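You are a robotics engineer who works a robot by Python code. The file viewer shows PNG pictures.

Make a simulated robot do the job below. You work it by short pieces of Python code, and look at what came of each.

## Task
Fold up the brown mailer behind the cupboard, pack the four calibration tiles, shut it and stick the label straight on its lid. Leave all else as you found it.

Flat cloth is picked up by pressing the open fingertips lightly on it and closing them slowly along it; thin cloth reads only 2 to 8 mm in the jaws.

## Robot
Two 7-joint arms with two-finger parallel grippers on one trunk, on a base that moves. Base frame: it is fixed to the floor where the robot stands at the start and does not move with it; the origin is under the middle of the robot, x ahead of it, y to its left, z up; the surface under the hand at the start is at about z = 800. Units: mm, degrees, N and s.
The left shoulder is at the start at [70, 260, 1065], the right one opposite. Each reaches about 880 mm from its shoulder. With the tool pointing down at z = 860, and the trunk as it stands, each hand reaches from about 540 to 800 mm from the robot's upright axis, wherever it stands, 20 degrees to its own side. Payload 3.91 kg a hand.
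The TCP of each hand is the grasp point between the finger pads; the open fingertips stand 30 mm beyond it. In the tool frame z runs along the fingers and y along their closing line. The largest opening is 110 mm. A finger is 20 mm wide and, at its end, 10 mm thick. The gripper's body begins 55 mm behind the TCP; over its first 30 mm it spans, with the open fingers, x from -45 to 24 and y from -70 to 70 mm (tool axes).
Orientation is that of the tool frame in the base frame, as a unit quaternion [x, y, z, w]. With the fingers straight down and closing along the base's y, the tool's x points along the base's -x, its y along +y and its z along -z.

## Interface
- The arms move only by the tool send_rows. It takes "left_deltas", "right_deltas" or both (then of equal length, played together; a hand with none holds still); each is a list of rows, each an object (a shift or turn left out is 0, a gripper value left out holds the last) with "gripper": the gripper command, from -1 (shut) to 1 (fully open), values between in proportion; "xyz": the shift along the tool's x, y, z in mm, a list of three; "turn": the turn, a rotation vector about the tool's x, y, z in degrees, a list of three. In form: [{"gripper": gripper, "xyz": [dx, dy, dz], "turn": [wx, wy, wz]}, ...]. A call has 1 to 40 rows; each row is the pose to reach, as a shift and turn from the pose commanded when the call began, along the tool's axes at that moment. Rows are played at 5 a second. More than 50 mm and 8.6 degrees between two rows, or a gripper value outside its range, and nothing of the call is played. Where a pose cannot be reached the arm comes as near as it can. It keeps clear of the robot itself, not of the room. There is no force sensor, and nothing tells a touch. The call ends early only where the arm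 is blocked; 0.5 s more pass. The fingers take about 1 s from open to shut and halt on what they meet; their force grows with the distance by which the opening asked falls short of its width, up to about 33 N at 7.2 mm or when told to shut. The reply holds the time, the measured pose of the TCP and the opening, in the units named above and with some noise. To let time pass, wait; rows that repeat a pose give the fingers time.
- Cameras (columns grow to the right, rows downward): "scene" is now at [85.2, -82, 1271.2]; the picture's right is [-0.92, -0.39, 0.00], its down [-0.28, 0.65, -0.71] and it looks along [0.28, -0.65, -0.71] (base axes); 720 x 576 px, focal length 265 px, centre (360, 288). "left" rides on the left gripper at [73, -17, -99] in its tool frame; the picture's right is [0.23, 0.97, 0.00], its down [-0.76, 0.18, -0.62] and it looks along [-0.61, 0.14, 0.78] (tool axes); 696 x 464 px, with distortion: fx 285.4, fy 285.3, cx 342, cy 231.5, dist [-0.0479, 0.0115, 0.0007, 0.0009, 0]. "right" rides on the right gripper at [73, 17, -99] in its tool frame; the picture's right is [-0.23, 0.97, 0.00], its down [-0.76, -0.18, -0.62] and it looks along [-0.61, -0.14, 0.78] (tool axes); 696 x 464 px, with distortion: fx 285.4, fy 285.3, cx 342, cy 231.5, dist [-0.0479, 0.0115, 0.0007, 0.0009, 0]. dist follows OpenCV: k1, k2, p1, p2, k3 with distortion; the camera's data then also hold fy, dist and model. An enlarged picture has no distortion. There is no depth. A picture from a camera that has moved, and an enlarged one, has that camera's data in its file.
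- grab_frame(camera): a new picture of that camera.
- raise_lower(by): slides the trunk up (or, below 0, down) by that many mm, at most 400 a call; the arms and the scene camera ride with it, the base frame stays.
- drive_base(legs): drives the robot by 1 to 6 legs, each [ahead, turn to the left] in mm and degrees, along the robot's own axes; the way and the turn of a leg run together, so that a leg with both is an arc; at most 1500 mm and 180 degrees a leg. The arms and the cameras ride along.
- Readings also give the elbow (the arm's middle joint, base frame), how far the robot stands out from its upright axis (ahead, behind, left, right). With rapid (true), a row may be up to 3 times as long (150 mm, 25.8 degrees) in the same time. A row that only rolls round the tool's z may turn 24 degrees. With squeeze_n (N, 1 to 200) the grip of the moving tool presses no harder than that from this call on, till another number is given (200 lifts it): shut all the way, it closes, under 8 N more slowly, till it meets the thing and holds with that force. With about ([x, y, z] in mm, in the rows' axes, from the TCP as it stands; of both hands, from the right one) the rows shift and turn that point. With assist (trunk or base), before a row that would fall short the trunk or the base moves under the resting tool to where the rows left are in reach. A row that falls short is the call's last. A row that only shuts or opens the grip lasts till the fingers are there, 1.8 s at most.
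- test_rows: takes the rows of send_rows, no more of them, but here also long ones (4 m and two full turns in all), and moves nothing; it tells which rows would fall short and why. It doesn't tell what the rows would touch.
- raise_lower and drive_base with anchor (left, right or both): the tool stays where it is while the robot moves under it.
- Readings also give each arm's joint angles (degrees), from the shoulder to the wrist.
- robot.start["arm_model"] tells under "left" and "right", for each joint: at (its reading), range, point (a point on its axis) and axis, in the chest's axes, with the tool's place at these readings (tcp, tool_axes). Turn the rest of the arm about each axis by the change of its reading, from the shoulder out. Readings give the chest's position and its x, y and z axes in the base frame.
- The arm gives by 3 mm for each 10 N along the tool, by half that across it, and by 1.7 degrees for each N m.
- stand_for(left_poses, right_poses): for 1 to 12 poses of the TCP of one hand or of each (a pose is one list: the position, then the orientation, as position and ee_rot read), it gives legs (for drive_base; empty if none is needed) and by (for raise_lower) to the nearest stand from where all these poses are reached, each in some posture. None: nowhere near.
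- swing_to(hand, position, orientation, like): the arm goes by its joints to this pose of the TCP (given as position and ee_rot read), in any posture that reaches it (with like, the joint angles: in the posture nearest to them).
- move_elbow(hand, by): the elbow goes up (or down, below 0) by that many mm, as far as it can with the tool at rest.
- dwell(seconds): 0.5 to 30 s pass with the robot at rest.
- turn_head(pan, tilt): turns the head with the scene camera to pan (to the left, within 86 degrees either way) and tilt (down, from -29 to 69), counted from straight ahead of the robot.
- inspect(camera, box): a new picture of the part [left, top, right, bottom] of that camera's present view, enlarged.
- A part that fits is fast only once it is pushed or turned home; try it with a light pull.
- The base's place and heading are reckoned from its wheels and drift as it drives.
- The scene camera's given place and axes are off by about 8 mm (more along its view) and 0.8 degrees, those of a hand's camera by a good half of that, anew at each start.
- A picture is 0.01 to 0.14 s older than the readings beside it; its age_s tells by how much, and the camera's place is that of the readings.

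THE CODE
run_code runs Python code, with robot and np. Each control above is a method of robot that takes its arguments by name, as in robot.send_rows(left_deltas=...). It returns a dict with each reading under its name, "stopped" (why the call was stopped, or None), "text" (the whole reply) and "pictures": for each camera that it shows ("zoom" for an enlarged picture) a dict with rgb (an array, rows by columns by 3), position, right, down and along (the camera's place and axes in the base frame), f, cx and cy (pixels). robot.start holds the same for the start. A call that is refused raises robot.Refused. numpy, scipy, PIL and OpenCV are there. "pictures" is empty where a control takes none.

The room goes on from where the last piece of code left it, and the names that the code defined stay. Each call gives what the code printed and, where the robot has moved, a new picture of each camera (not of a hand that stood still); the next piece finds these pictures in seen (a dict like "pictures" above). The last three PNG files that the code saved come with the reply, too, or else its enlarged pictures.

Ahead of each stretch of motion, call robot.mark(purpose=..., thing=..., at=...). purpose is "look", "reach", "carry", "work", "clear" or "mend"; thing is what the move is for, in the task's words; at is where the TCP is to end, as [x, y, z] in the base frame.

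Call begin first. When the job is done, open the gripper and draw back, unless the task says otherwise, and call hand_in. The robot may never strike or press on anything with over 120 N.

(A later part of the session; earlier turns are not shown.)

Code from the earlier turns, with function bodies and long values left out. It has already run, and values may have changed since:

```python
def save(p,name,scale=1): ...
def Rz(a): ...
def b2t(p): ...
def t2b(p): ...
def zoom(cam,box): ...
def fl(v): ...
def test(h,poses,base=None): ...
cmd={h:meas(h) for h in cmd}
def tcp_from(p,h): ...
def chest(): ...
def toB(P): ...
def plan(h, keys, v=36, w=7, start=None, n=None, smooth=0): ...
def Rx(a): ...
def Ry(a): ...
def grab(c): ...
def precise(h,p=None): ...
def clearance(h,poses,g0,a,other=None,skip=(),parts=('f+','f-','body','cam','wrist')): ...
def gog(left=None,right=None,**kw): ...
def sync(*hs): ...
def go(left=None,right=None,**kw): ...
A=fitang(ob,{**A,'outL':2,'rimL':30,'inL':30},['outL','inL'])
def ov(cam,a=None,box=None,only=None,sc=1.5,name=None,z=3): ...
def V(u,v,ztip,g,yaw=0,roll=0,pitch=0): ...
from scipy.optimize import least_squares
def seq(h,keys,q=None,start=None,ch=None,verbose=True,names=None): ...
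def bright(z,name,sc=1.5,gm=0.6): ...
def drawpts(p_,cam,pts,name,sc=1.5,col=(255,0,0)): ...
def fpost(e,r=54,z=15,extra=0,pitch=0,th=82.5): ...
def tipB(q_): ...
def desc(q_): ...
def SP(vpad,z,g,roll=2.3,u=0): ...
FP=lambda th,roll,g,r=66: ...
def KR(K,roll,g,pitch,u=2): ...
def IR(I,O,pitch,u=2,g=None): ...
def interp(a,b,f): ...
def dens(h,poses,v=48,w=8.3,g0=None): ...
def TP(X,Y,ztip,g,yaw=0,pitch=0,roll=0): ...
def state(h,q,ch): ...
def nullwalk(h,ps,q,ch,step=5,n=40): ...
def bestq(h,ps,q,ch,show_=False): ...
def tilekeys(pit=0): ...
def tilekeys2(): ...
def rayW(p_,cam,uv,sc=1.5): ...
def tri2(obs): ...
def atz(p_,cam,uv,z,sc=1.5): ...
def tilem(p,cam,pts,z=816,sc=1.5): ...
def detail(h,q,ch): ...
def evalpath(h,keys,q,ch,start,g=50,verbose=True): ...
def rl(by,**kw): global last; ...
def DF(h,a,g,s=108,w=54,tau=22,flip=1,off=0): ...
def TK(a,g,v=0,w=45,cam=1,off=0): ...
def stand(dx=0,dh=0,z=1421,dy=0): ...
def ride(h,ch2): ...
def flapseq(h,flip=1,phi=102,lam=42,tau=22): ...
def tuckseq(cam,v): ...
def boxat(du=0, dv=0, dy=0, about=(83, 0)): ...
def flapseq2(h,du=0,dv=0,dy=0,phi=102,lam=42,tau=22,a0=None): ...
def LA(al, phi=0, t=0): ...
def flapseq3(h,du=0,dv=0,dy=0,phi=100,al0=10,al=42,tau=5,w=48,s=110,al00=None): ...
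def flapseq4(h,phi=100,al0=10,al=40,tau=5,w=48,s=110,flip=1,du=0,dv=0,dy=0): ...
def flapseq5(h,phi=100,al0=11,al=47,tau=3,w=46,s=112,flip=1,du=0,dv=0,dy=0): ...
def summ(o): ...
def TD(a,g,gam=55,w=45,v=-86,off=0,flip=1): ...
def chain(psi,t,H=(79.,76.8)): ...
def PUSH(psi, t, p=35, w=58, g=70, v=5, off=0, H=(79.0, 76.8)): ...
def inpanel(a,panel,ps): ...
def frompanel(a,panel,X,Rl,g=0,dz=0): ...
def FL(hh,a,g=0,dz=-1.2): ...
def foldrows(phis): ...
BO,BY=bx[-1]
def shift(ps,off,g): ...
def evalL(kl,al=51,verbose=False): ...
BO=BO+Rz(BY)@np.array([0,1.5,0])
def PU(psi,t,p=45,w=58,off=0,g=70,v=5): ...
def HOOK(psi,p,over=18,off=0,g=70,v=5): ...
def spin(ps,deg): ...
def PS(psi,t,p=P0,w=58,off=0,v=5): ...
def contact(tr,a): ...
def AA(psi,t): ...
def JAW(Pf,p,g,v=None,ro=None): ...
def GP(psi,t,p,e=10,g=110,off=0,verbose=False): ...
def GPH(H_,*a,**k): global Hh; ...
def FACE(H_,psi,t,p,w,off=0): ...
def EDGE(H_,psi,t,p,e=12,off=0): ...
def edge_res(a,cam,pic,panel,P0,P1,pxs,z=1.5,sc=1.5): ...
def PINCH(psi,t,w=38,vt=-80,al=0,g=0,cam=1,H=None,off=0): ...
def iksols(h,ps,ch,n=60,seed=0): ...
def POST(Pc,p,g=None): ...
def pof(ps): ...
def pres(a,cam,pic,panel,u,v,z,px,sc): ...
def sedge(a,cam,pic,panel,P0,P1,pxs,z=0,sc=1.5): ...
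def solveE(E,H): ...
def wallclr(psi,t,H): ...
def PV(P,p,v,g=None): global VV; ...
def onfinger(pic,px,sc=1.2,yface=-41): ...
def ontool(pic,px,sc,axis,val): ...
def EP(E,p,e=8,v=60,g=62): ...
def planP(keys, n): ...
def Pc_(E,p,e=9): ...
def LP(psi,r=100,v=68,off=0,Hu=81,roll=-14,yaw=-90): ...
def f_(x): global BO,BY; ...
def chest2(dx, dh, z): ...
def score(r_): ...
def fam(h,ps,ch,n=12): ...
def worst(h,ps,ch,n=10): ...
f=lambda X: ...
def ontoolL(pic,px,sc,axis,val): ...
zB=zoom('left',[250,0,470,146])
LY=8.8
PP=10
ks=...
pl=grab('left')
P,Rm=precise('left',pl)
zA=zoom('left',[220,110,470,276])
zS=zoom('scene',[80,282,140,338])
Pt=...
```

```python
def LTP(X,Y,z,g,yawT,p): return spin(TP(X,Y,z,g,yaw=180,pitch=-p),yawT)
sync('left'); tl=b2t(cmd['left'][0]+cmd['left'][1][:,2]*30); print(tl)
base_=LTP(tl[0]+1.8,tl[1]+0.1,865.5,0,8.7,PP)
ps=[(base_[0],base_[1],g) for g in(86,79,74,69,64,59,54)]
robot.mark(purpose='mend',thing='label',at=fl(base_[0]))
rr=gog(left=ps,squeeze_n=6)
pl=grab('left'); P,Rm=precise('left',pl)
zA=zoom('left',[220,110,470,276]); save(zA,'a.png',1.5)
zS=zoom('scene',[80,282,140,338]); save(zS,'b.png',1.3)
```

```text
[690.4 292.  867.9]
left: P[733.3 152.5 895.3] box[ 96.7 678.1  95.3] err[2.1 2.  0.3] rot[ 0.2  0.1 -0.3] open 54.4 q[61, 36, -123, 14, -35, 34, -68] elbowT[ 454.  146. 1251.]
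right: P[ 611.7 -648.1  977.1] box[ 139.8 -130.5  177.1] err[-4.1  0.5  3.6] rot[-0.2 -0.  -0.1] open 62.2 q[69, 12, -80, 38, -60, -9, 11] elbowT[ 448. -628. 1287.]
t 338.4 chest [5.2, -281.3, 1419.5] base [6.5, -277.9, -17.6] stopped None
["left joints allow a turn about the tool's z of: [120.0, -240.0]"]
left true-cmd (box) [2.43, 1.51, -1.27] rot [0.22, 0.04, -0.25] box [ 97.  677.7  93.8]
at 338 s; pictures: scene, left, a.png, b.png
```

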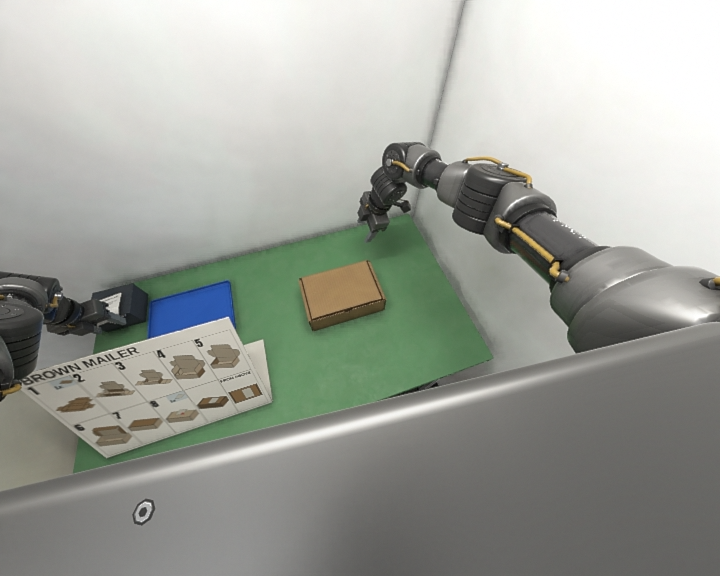

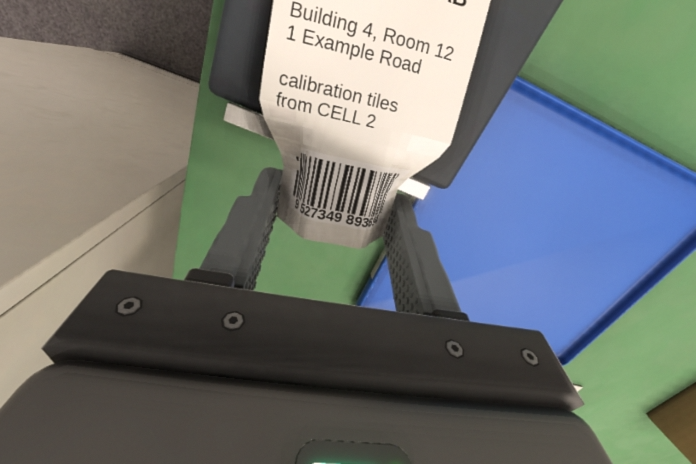

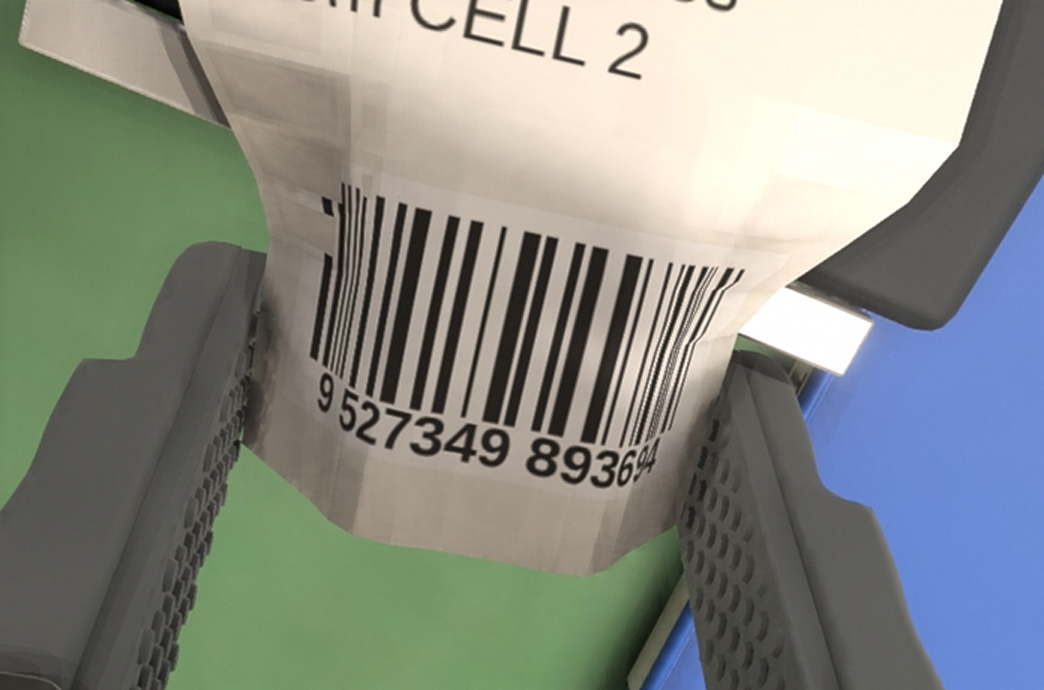

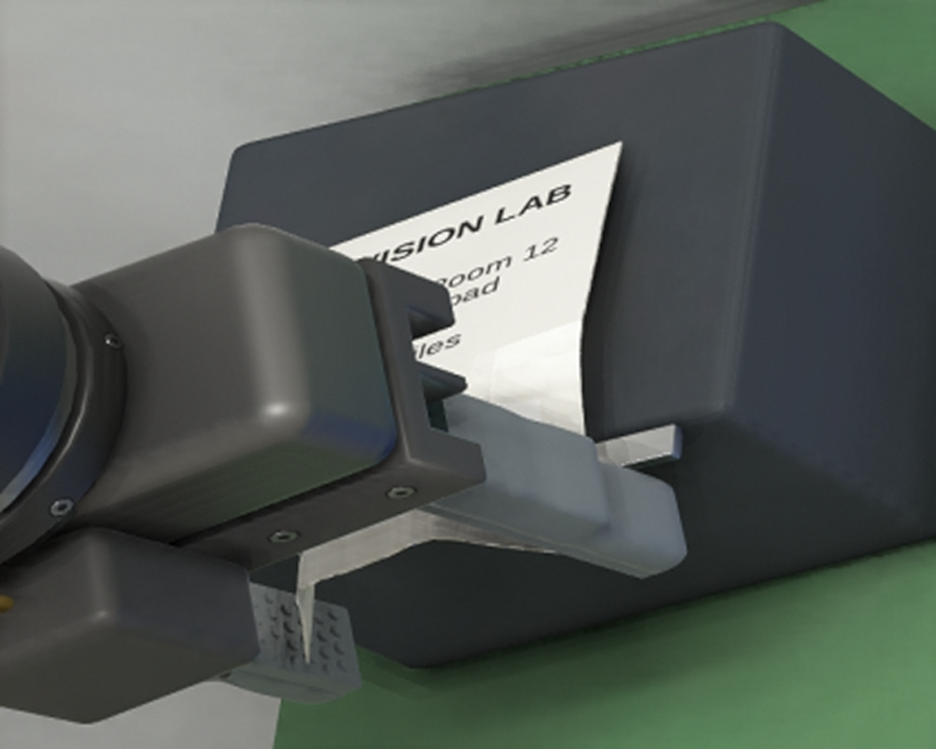

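```python
print(ontoolL(zA,(352,535),1.5,1,-12.7),ontoolL(zA,(597,575),1.5,1,12.7))
rr=go(left=[(cmd['left'][0],cmd['left'][1],22)],squeeze_n=4)
pl=grab('left'); P,Rm=precise('left',pl)
zA=zoom('left',[220,110,470,276]); save(zA,'a.png',1.5)
zS=zoom('scene',[80,282,140,338]); save(zS,'b.png',1.3)
```

```text
[  0.7 -12.7  -9.2] [ 1.3 12.7 -9.5]
left: P[732.8 153.5 894.9] box[ 96.  679.   94.9] err[ 1.4  2.9 -0.1] rot[ 0.2  0.2 -0.3] open 25.1 q[61, 36, -124, 14, -35, 34, -68] elbowT[ 452.  143. 1250.]
right: P[ 611.7 -648.   977.1] box[ 139.8 -130.4  177.1] err[-4.1  0.6  3.6] rot[-0.2 -0.  -0.1] open 62.2 q[69, 12, -80, 38, -60, -9, 11] elbowT[ 448. -628. 1287.]
t 342.4 chest [5.1, -281.3, 1419.5] base [6.5, -277.9, -17.6] stopped None
["left joints allow a turn about the tool's z of: [120.0, -240.0]"]
left true-cmd (box) [1.49, 2.13, -0.86] rot [0.13, 0.24, -0.23] box [ 96.1 678.3  94.2]
at 342 s; pictures: scene, left, a.png, b.png
```

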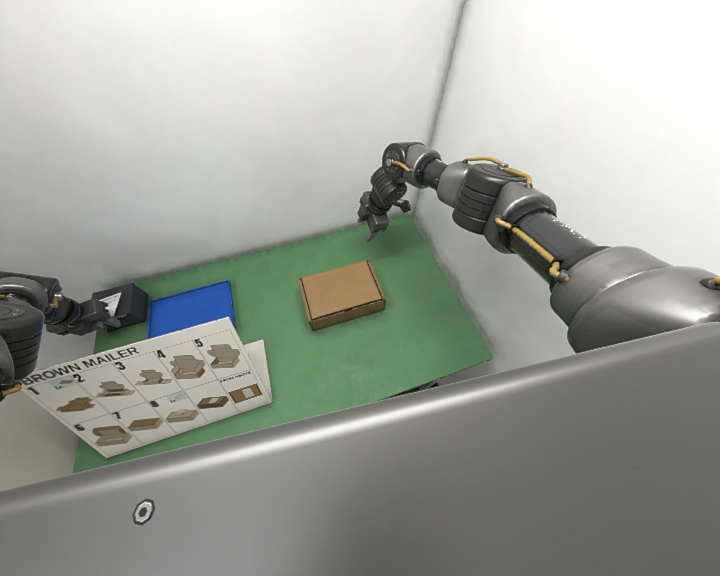

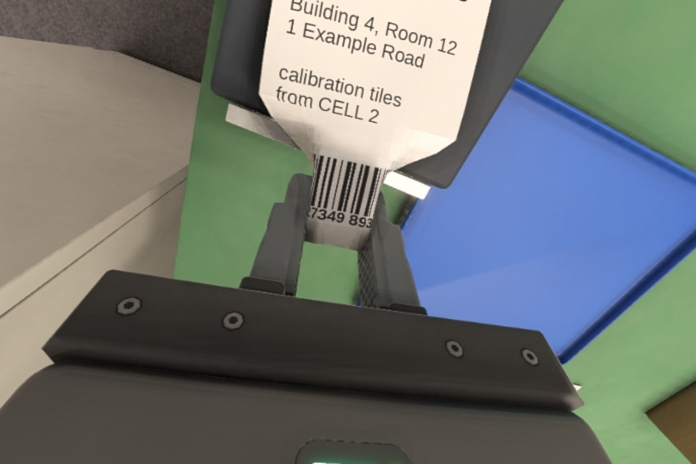

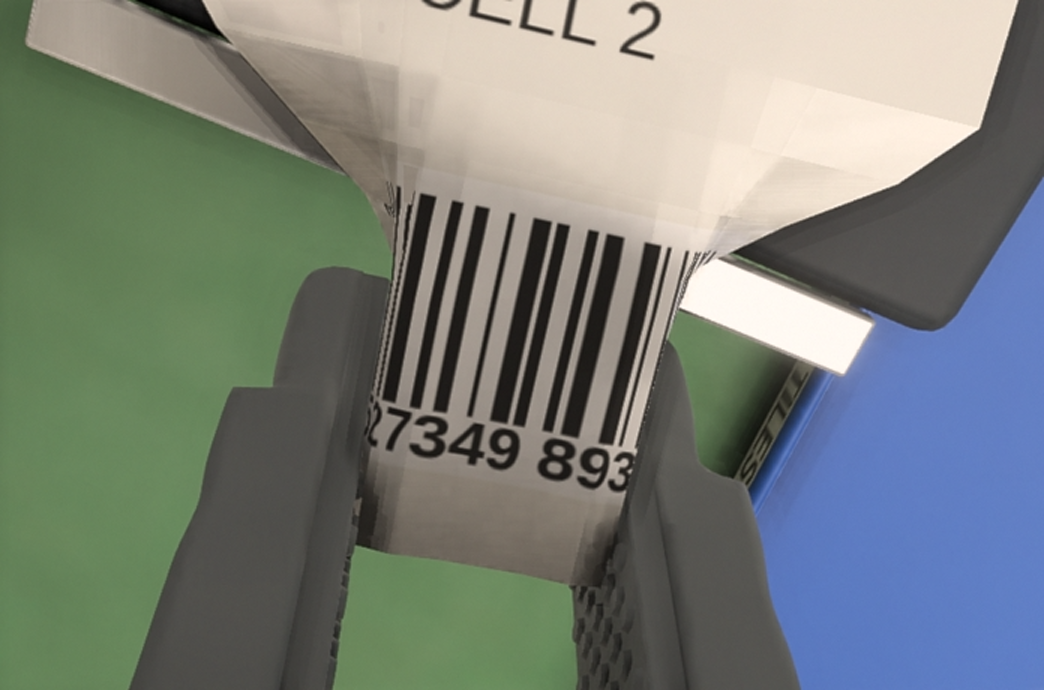

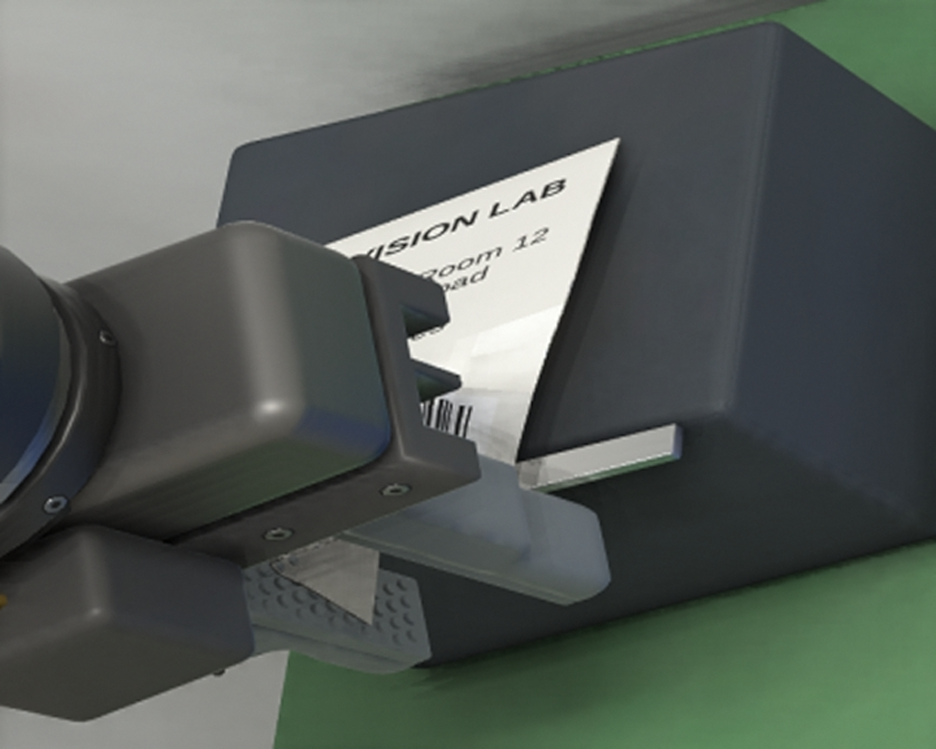

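```python
print(ontoolL(zA,(358,546),1.5,1,-12.55),ontoolL(zA,(598,586),1.5,1,12.55))
P0c,R0c=cmd['left']; ax=Rz(-11.3+8.7)@np.array([1.,0,0])
ps=[(P0c+ax*d+np.array([0,0,z]),R0c,22) for d,z in[(-1.5,5),(-2,16),(-1,30),(0,45)]]
robot.mark(purpose='carry',thing='label',at=fl(ps[-1][0]))
rr=gog(left=ps)
pl=grab('left'); P,Rm=precise('left',pl)
zA=zoom('left',[220,110,470,276]); save(zA,'a.png',1.5)
zS=zoom('scene',[68,272,138,334]); save(zS,'b.png',1.3)
```

```text
[ 15.9 -12.6 -28. ] [  1.7  12.6 -11.7]
left: P[732.5 154.2 940.6] box[ 95.5 679.6 140.6] err[1.  3.5 0.6] rot[ 0.3 -0.1 -0.3] open 25.1 q[69, 47, -111, 34, -46, 17, -75] elbowT[ 444.  197. 1310.]
right: P[ 611.4 -647.7  977.4] box[ 139.4 -130.2  177.4] err[-4.4  0.9  3.9] rot[-0.2 -0.  -0.1] open 62.2 q[69, 12, -80, 38, -60, -9, 10] elbowT[ 448. -628. 1287.]
t 343.6 chest [5.1, -280.8, 1421.4] base [6.5, -277.9, -17.6] stopped None
["left joints allow a turn about the tool's z of: [120.0, -280.0]"]
left true-cmd (box) [1.61, 2.65, 1.13] rot [0.37, 0.11, -0.23] box [ 96.2 678.8 141.2]
at 344 s; pictures: scene, left, a.png, b.png
```

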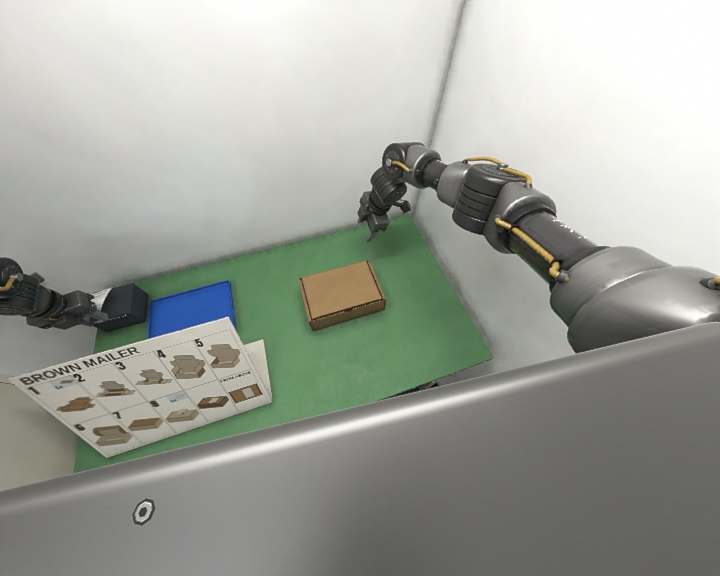

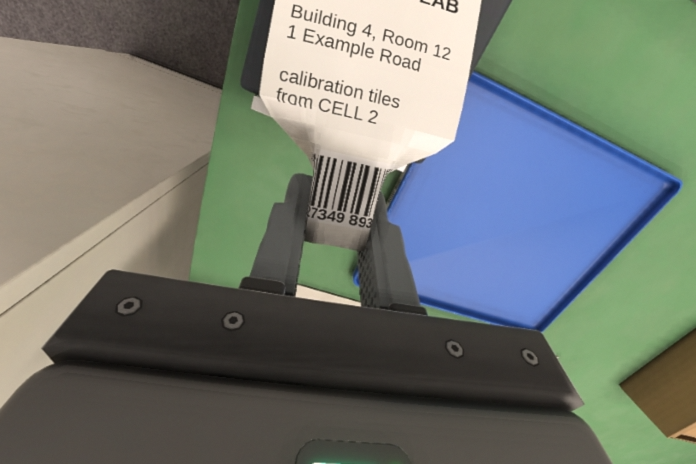

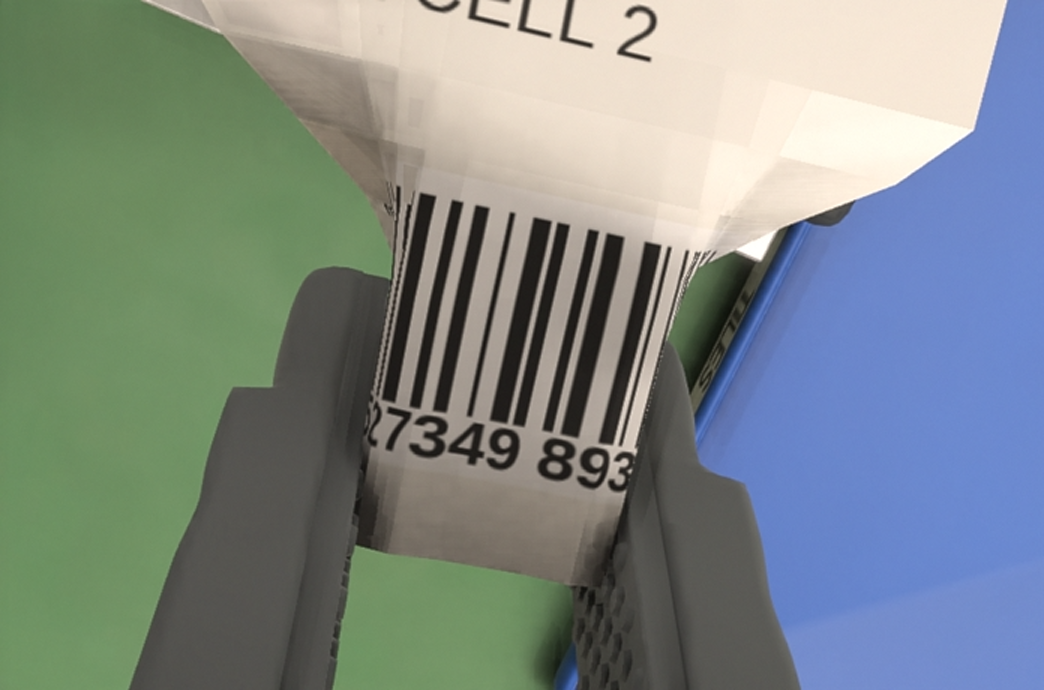

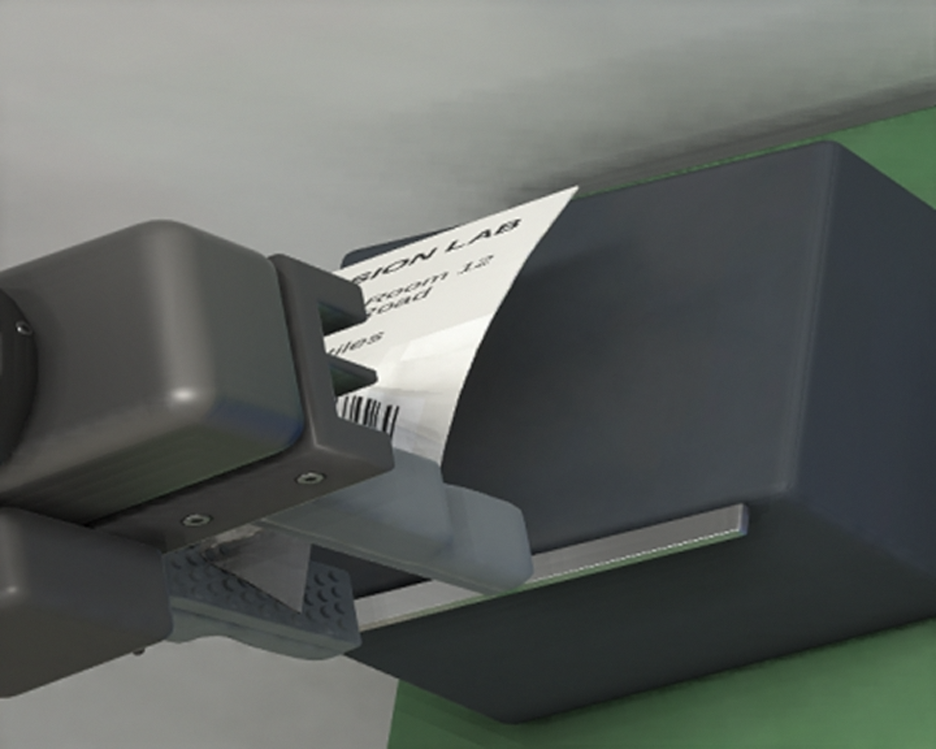

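```python
zB=zoom('left',[250,0,510,172]); save(zB,'a.png',1.5)
z3=ov('scene',box=[290,255,400,345],only=['lid','front'],name='c.png'); save(z3,'b.png',1.5)
pr=grab('right')
```

```text
at 344 s; pictures: a.png, c.png, b.png
```

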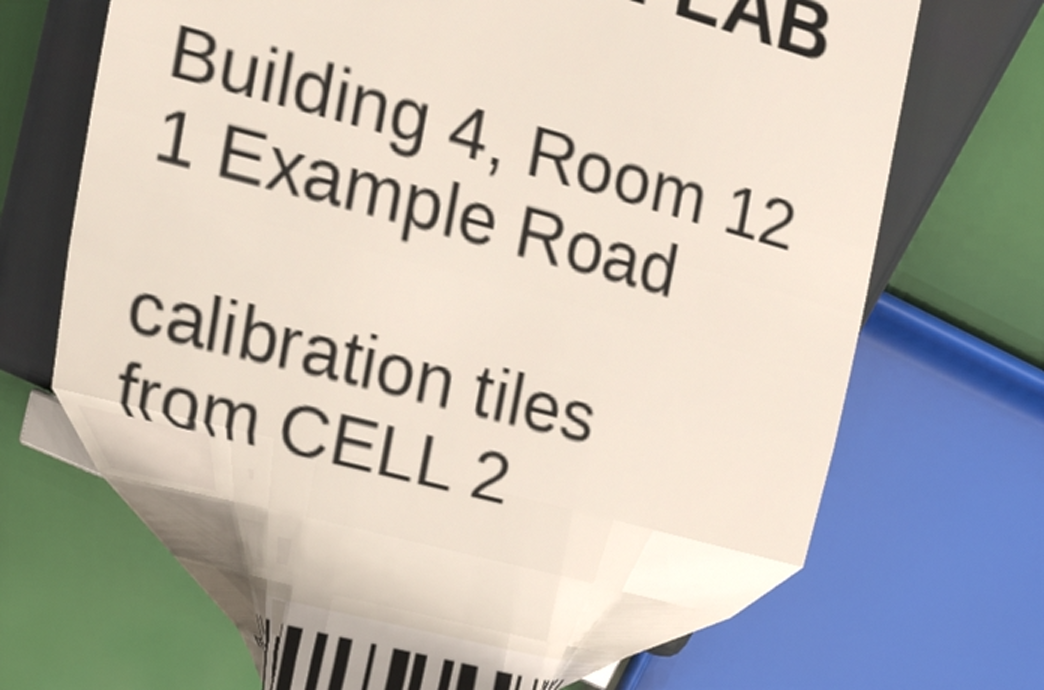

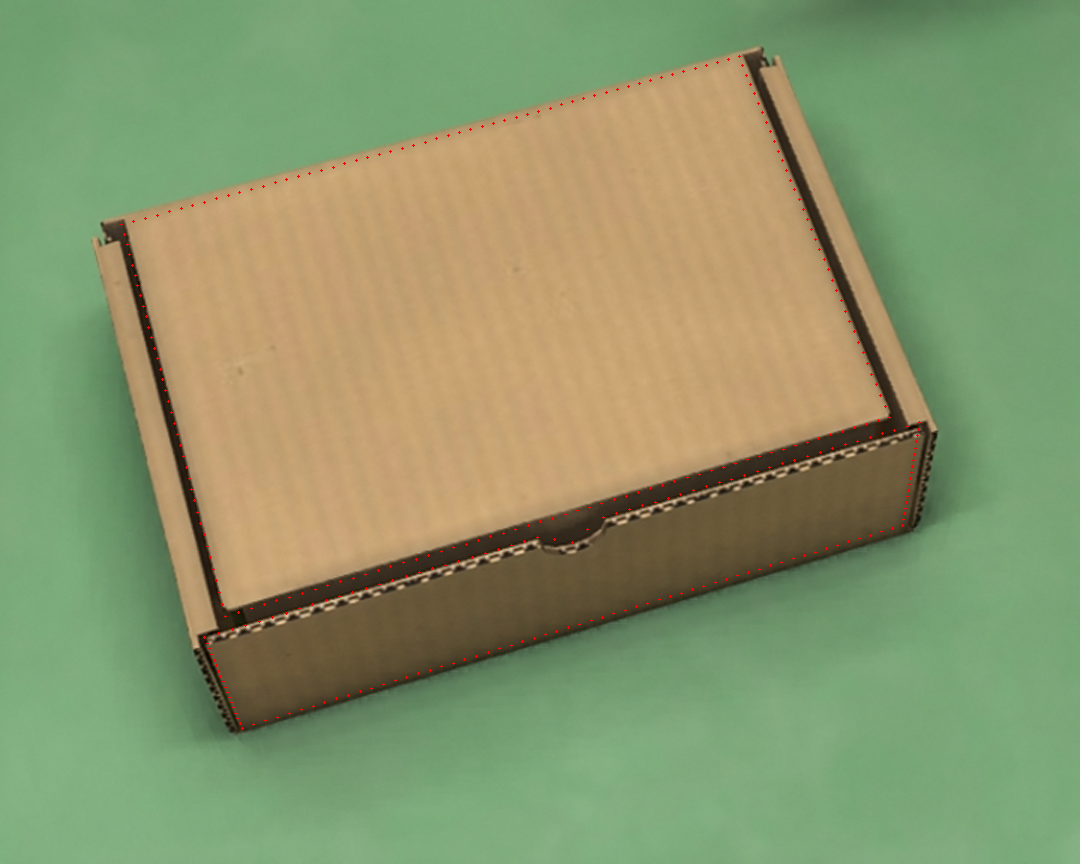

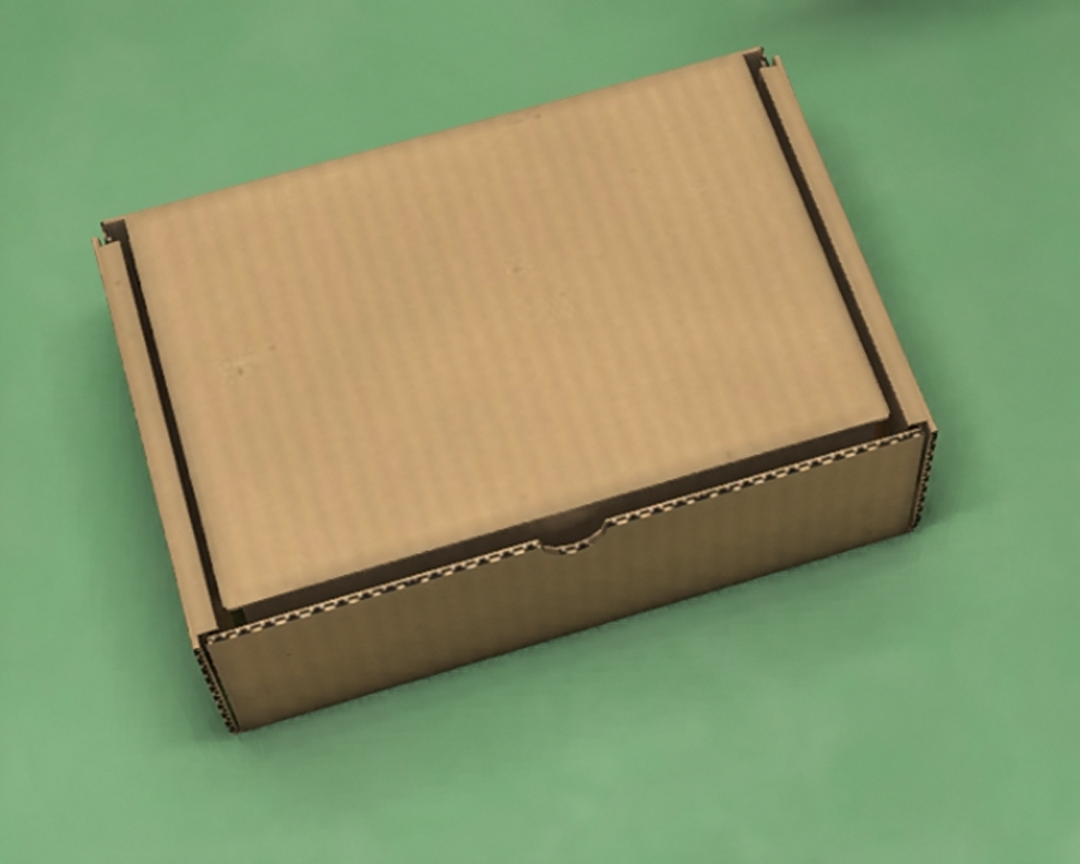

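```python
def fitlab(obsL,obsR,pts,x0,W=75.7):
    # label frame: origin = middle of the far edge, x toward the far end, y to its left; returns pose in base frame
    def fr(x): return x[:3],Rz(x[5])@Ry(x[4])@Rx(x[3])
    def f(x):
        O,M=fr(x); r=[]
        for sg,ob in((1,obsL),(-1,obsR)):
            for pic,cam,px,sc in ob:
                o,d=rayW(pic,cam,px,sc); n=np.cross(M[:,0],d); n/=np.linalg.norm(n); r.append((o-(O+M[:,1]*sg*W/2))@n)
        for pic,cam,px,sc,(lx,ly),wt in pts:
            o,d=rayW(pic,cam,px,sc); r+=list(wt*np.cross(O+M@np.array([lx if lx is not None else x[6],ly,0])-o,d))
        return np.array(r+[0.01*(x[6]+66)])
    s=least_squares(f,np.r_[x0,-66.]); print('res',np.abs(s.fun).max().round(2),s.x[3:].round(1)); return fr(s.x)
O_,M_=fitlab([(zB,'left',(112,0),1.5),(zB,'left',(53,390),1.5)],[(zB,'left',(921,0),1.5),(zB,'left',(803,568),1.5),(zS,'scene',(520,268),1.3)],
   [(zB,'left',(53,390),1.5,(None,37.85),1),(zB,'left',(803,568),1.5,(None,-37.85),1),(zS,'scene',(578,186),1.3,(0,-37.85),0.5)],np.r_[t2b(np.array([800,310,920.])),0,15,-3])
P,Rm=tcp_from(pl,'left')
Lp=Rm.T@(O_-P); LM=Rm.T@M_
print('far edge in tool',Lp.round(1),'axes',LM.round(3),'T',b2t(O_).round(1),'tips',b2t(P+Rm[:,2]*30).round(1))
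def labB(ps):
    O=toB(ps[0]+ps[1]@Lp); M=Rz(BY).T@ps[1]@LM
    return 'far %s yaw %.1f slope %.1f roll %.1f'%(O.round(1),np.degrees(np.arctan2(M[1,0],M[0,0])),np.degrees(np.arcsin(-M[2,0])),np.degrees(np.arcsin(M[2,1])))
for p in(10,6,4): print(p,labB(V(-42,-20,79,22,yaw=180,pitch=-p)))
kC=[LTP(706,200,955,22,6,13),LTP(722,60,972,22,2,16),LTP(718,-100,972,22,0,16),LTP(660,-270,955,22,0,12),V(-25,-8,125,22,yaw=180,pitch=-8),V(-42,-20,100,22,yaw=180,pitch=-6)]
o=seq('left',kC+[V(-42,-20,79,22,yaw=180,pitch=-5)])
print(test('left',dens('left',kC+[V(-42,-20,79,22,yaw=180,pitch=-5)])))
for k in kC[3:]: print(worst('left',k,chest()))
```

```text
res 0.38 [ -0.3  25.3  -2.7 -63.3]
far edge in tool [99.   0.3 46.4] axes [[ 0.8 -0.   0.6]
 [ 0.  -1.  -0. ]
 [ 0.6  0.  -0.8]] T [793.1 309.4 912.6] tips [693.8 294.9 911.6]
10 far [ 58.4 -20.3  80.1] yaw -0.0 slope 25.2 roll -0.6
6 far [ 58.2 -20.3  73.1] yaw -0.0 slope 29.2 roll -0.6
4 far [ 57.9 -20.3  69.6] yaw -0.0 slope 31.2 roll -0.6
l 0 [76, 52, -105, 63, -51, -2, -64] e 0.0 wall 753 back 105 cup 80 board 128 table 199 trunk 176
l 1 [77, 44, -102, 76, -55, -14, -52] e 0.0 wall 743 back 95 cup 86 board 145 table 232 trunk 168
l 2 [77, 27, -101, 76, -61, -20, -37] e 0.0 wall 591 back 96 cup 144 board 150 table 243 trunk 139
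l 3 [74, 5, -99, 67, -69, -21, -24] e 0.0 wall 422 back 108 cup 250 board 137 table 228 trunk 97
l 4 [69, -12, -100, 57, -72, -22, -15] e 0.0 wall 300 back 168 cup 371 board 140 table 200 trunk 61
l 5 [66, -15, -101, 52, -70, -21, -18] e 0.0 wall 288 back 240 cup 399 board 132 table 176 trunk 52
l 6 [64, -17, -103, 46, -67, -19, -22] e 0.0 wall 288 back 243 cup 402 board 126 table 155 trunk 47
every row is in reach
board 23..151 cup 361 wall 421 back 146 q4 60..78
board 57..213 cup 393 wall 300 back 233 q4 50..72
board 58..213 cup 395 wall 288 back 246 q4 46..67
at 344 s; pictures: scene
```

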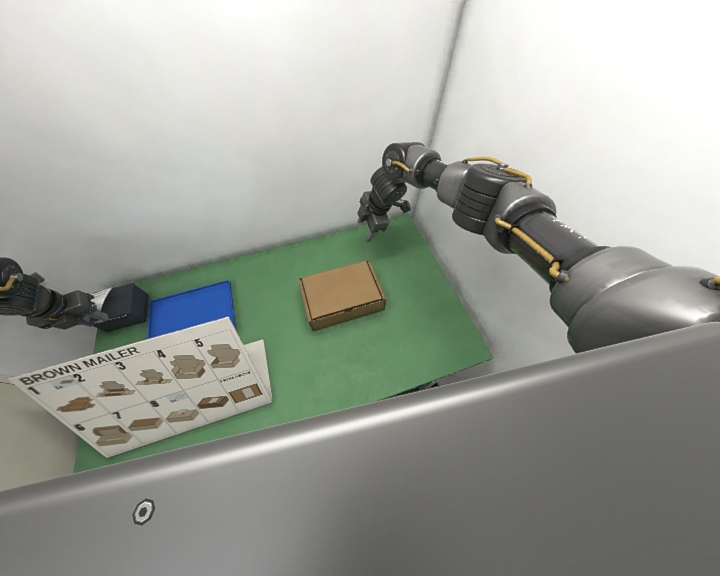

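```python
kC=[LTP(700,250,940,22,7,12),LTP(716,100,968,22,3,16),LTP(716,-90,970,22,0,16),LTP(665,-265,955,22,0,13),V(-14,-2,130,22,yaw=180,pitch=-10),V(-38,-20,103,22,yaw=180,pitch=-9)]
o=seq('left',kC)
ps=plan('left',kC,v=40,w=5,smooth=2); print(len(ps))
ps=[interp((*cmd['left'],22),ps[0],0.4)]+ps[:-1]+[interp(ps[-2],ps[-1],0.65),ps[-1]]
ps=[(p_[0],p_[1],22) for p_ in ps]
clearance('left',ps,22,A,other=(cmd['right'],62))
print(max(b2t(p_[0]+p_[1]@Lp)[0] for p_ in ps))
robot.mark(purpose='carry',thing='label',at=fl(ps[-1][0]))
rr=gog(left=ps)
pl=grab('left'); P,Rm=precise('left',pl); print(labB((P,Rm)))
zS=zoom('scene',[290,255,400,345]); save(zS,'b.png',1.3)
pr=grab('right'); zR=zoom('right',[440,60,696,300]); save(zR,'c.png',1.5)
save(pl,'l.png',1.5)
```

```text
l 0 [74, 52, -107, 54, -48, 5, -70] e 0.0 wall 753 back 109 cup 80 board 128 table 199 trunk 176
l 1 [77, 48, -103, 75, -53, -12, -55] e 0.0 wall 749 back 101 cup 79 board 137 table 220 trunk 174
l 2 [77, 29, -101, 77, -61, -20, -38] e 0.0 wall 601 back 101 cup 119 board 146 table 239 trunk 141
l 3 [74, 6, -100, 67, -68, -22, -24] e 0.0 wall 427 back 109 cup 242 board 136 table 228 trunk 98
l 4 [70, -11, -100, 59, -72, -24, -15] e 0.0 wall 306 back 165 cup 369 board 141 table 204 trunk 63
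l 5 [66, -14, -102, 55, -70, -24, -16] e 0.1 wall 288 back 238 cup 397 board 130 table 178 trunk 53
20
left {'f+': (26, 'lid', 21), 'hand': (99, 'body', 19), 'f-': (26, 'lid', 21), 'body': (106, 'front', 21), 'table': (183, 'body', 21), 'cam': (153, 'lid', 21), 'wrist': (153, 'front', 21)}
815.6763083061817
left: P[ 454.8 -499.7  928.7] box[-43.9 -17.  128.7] err[-1.2  3.  -3.9] rot[ 0.4 -0.3 -0.1] open 25.1 q[65, -14, -100, 55, -70, -27, -17] elbowT[ 468. -181. 1262.]
right: P[ 611.5 -648.5  977. ] box[ 139.7 -130.9  177. ] err[-4.2  0.1  3.5] rot[-0.2 -0.  -0.1] open 62.2 q[69, 12, -80, 38, -60, -9, 10] elbowT[ 444. -625. 1291.]
t 348.3 chest [4.9, -281.9, 1422.2] base [6.5, -277.9, -17.6] stopped None
["left joints allow a turn about the tool's z of: [180.0, -230.0]"]
left true-cmd (box) [-1.96, 0.73, -4.06] rot [0.35, -0.13, -0.15] box [-44.7 -19.3 128.6]
far [ 60.5 -19.6  98.5] yaw -0.0 slope 26.1 roll -0.3
at 348 s; pictures: scene, left, b.png, c.png, l.png
```

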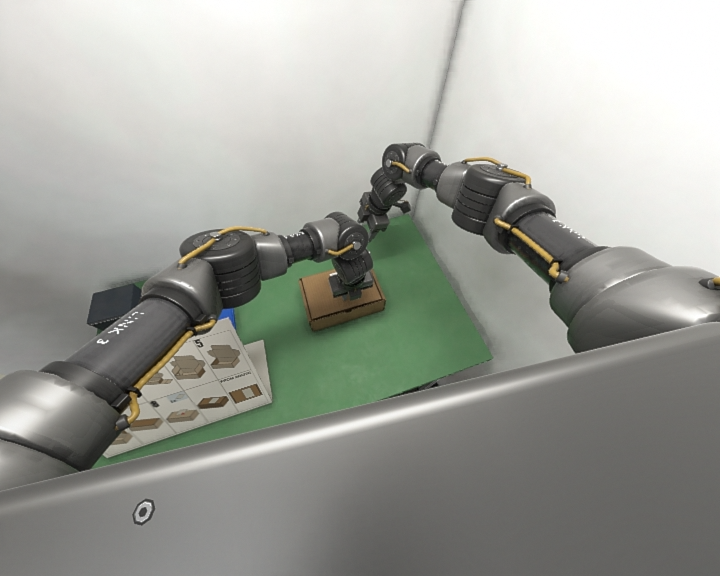

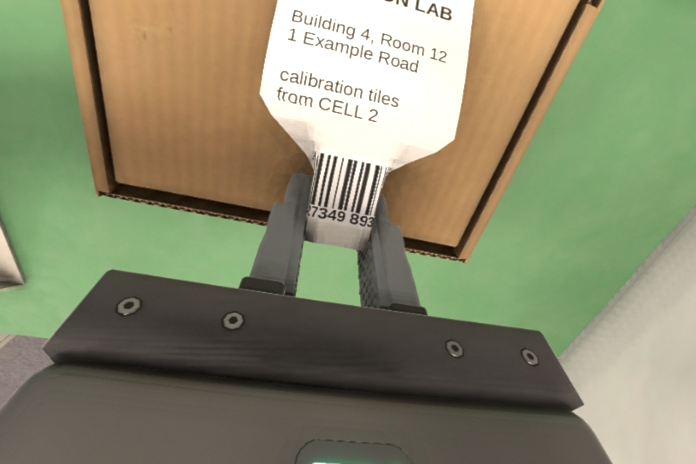

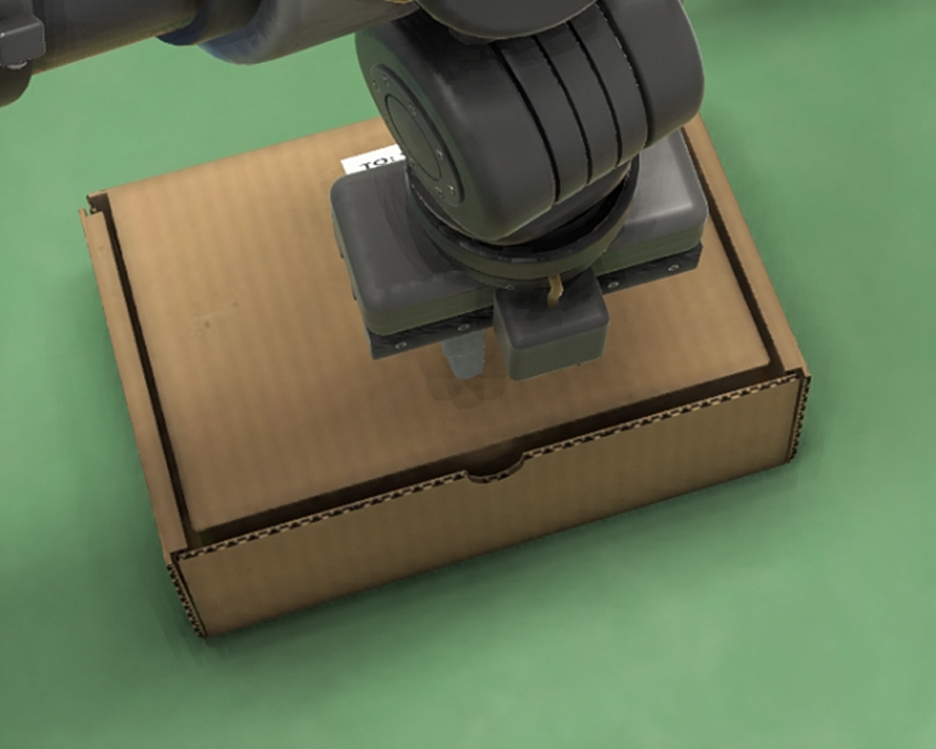

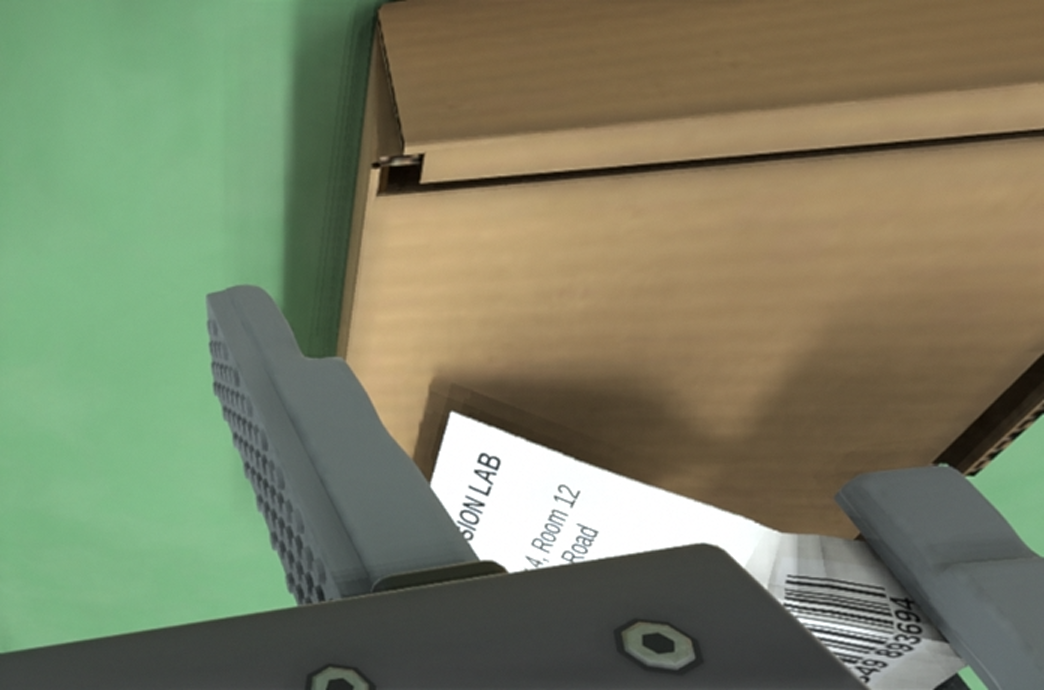

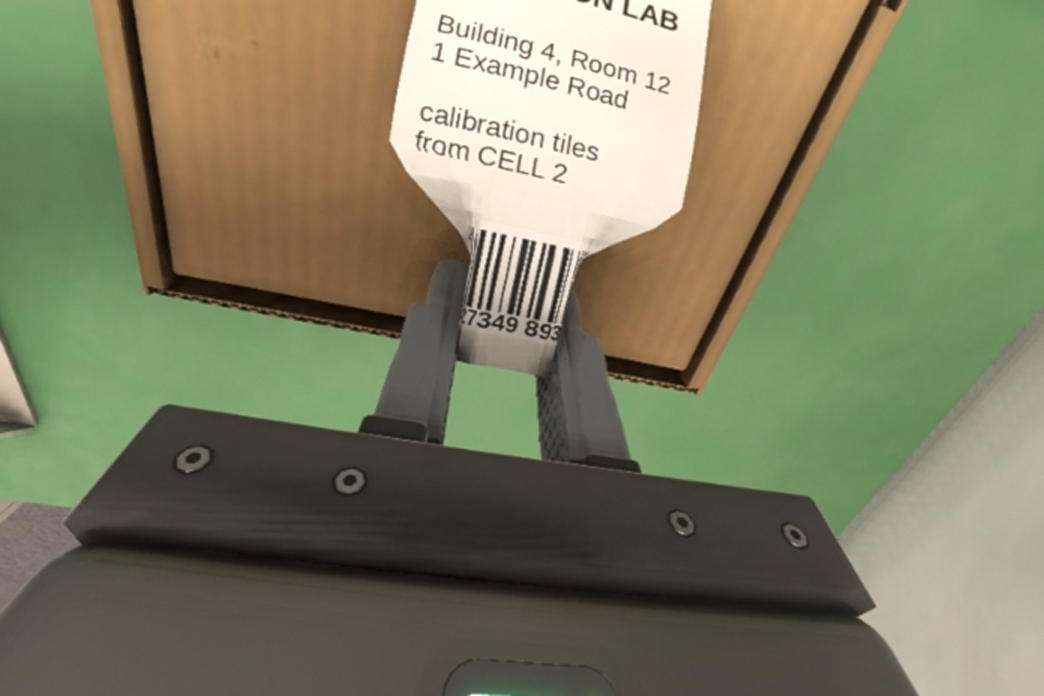

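```python
zL1=zoom('left',[50,0,260,210]); save(zL1,'a.png',1.5)
zL2=zoom('left',[400,0,630,280]); save(zL2,'b.png',1.5)
zB=zoom('left',[250,0,510,172]); save(zB,'c.png',1.5)
```

```text
at 348 s; pictures: a.png, b.png, c.png
```

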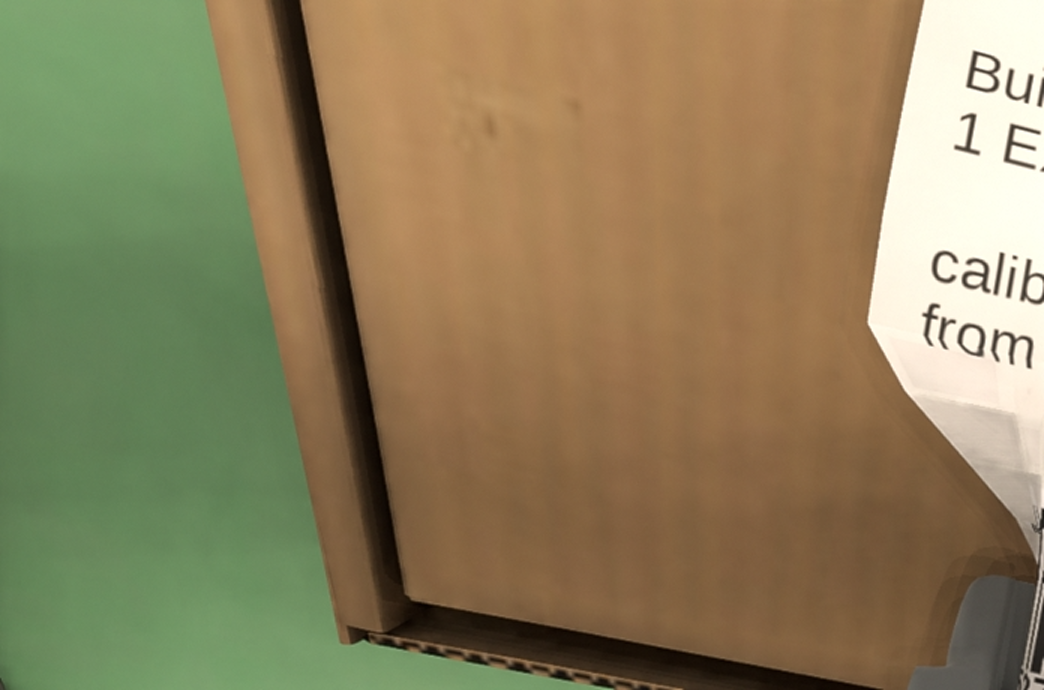

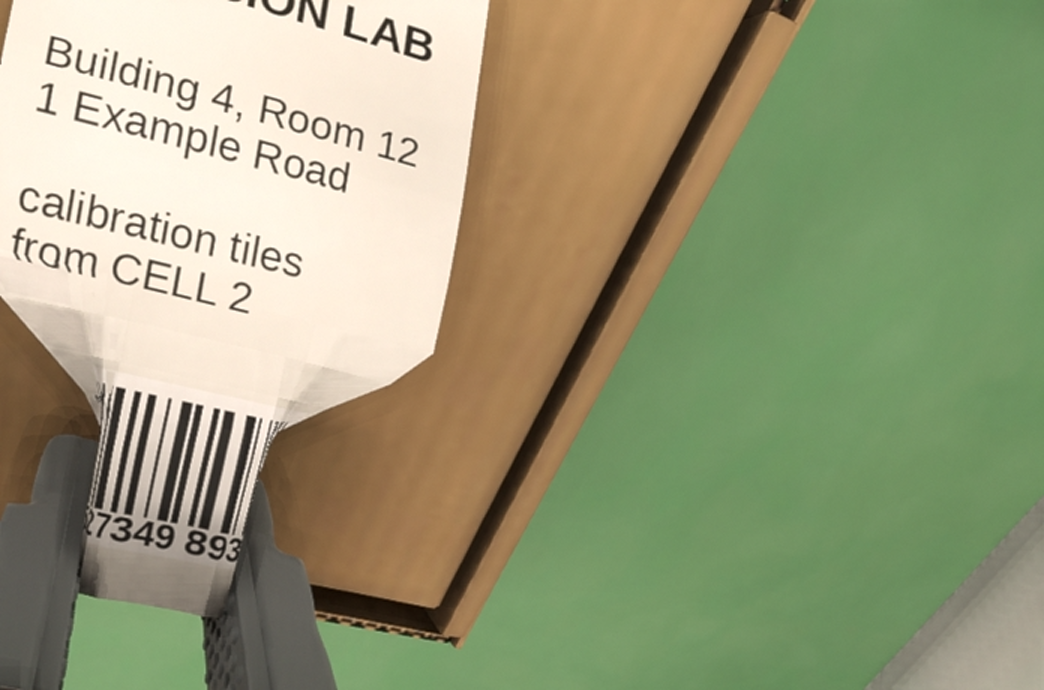

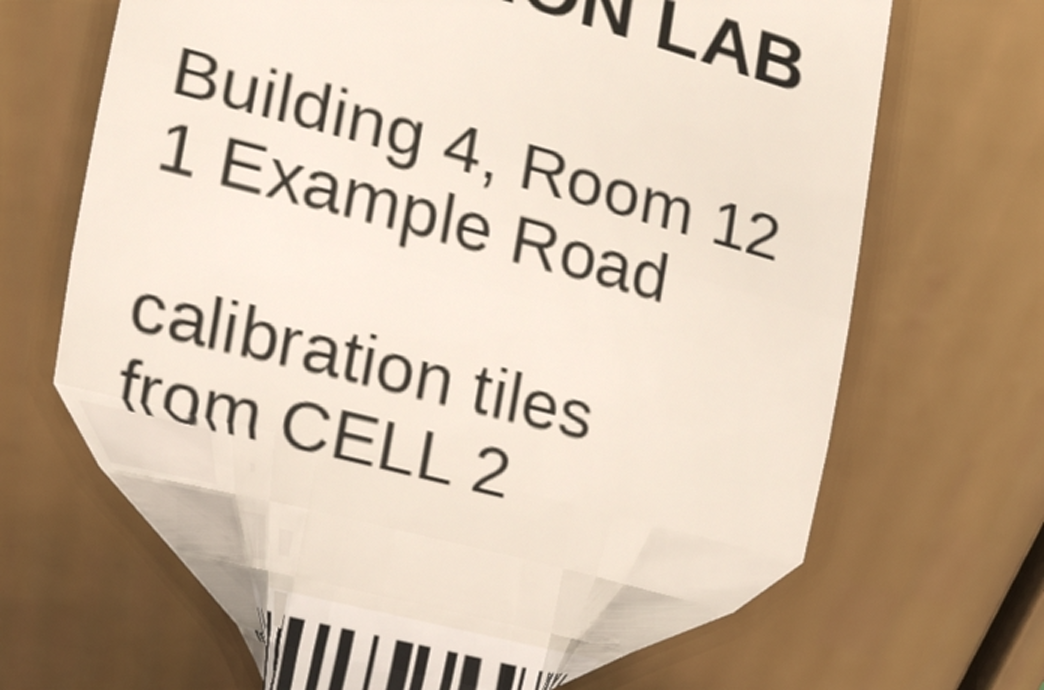

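```python
O0=np.array(BO,float); Y0=float(BY)
def f_(x):
    global BO,BY
    BO=O0+Rz(Y0)@np.array([x[0],x[1],x[3]]); BY=Y0+x[2]; a=A
    return np.r_[pres(a,'left',zL1,'lid',302,110.5,0,(406,597),1.5),pres(a,'left',zL2,'lid',302,-110.5,0,(440,606),1.5),
       sedge(a,'left',zL1,'lid',(152,110.5),(302,110.5),[(300,0),(352,300)],z=0.4),sedge(a,'left',zL2,'lid',(152,-110.5),(302,-110.5),[(750,0),(598,296)],z=0.4)]
s=least_squares(f_,[0,0,0,0]); f_(s.x); print(s.x.round(2),s.fun.round(1)); dzfit=s.x[3]
BO=np.array([BO[0],BO[1],800.]); print(BO,BY)
def onv(pic,cam,px,sc,v):
    o,d=rayW(pic,cam,px,sc); o=toB(o); d=d@Rz(BY); return (o+d*(v-o[1])/d[1]).round(1)
print(labB((P,Rm)),desc((P,Rm,25)))
vc=toB(P)[1]
print('far right',onv(zR,'right',(451,411),1.5,vc-37.85),'kink',onv(zR,'right',(783,531),1.5,vc-37.85))
X,e=tri2([(zR,'right',(783,531),1.5),(zB,'left',(804,563),1.5)]); print('kink tri',toB(X).round(1),round(e,1))
print('lid rear right by right cam',toB(atz(zR,'right',(378,195),878.3,1.5)).round(1))
o,d=rayW(zS,'scene',(341,159),1.3); o=toB(o); d=d@Rz(BY); print('far left by scene',[(o+d*(z-o[2])/d[2]).round(1) for z in(85,90,95,100)])
print('edge pts left cam',[onv(zB,'left',px,1.5,vc-37.85) for px in[(804,563),(857,280),(892,0)]],[onv(zB,'left',px,1.5,vc+37.85) for px in[(54,383),(73,240),(120,0)]])
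```

```text
[-0.1 -2.4 -0.3 -0.7] [ 0.1  0.1 -0.3 -0.3  0.3 -0.1 -0.3 -0.1]
[ 500.7 -494.3  800. ] -11.964049620888636
far [ 60.6 -17.   98.5] yaw 0.3 slope 26.1 roll -0.3 tipc [-39.8 -16.9  98.9] z [ 0.2  0.  -1. ] y [ 0. -1. -0.] g 25 f+ [-39.7 -29.4  98.9] f- [-39.8  -4.4  99. ]
far right [ 60.1 -54.9  93.2] kink [  1.3 -54.9 130. ]
kink tri [  3.1 -54.4 129.6] 1.9
lid rear right by right cam [  83.1 -110.4   78.3]
far left by scene [array([63.9, 21.5, 85. ]), array([60.6, 21.9, 90. ]), array([57.3, 22.3, 95. ]), array([ 54.1,  22.6, 100. ])]
edge pts left cam [array([  4.5, -54.9, 126.3]), array([ 30.2, -54.9, 112.4]), array([ 56.5, -54.9,  93.9])] [array([  3.9,  20.8, 124.4]), array([ 15.7,  20.8, 121.1]), array([ 35.5,  20.8, 109. ])]
at 348 s; pictures: none, as the robot has not moved
```

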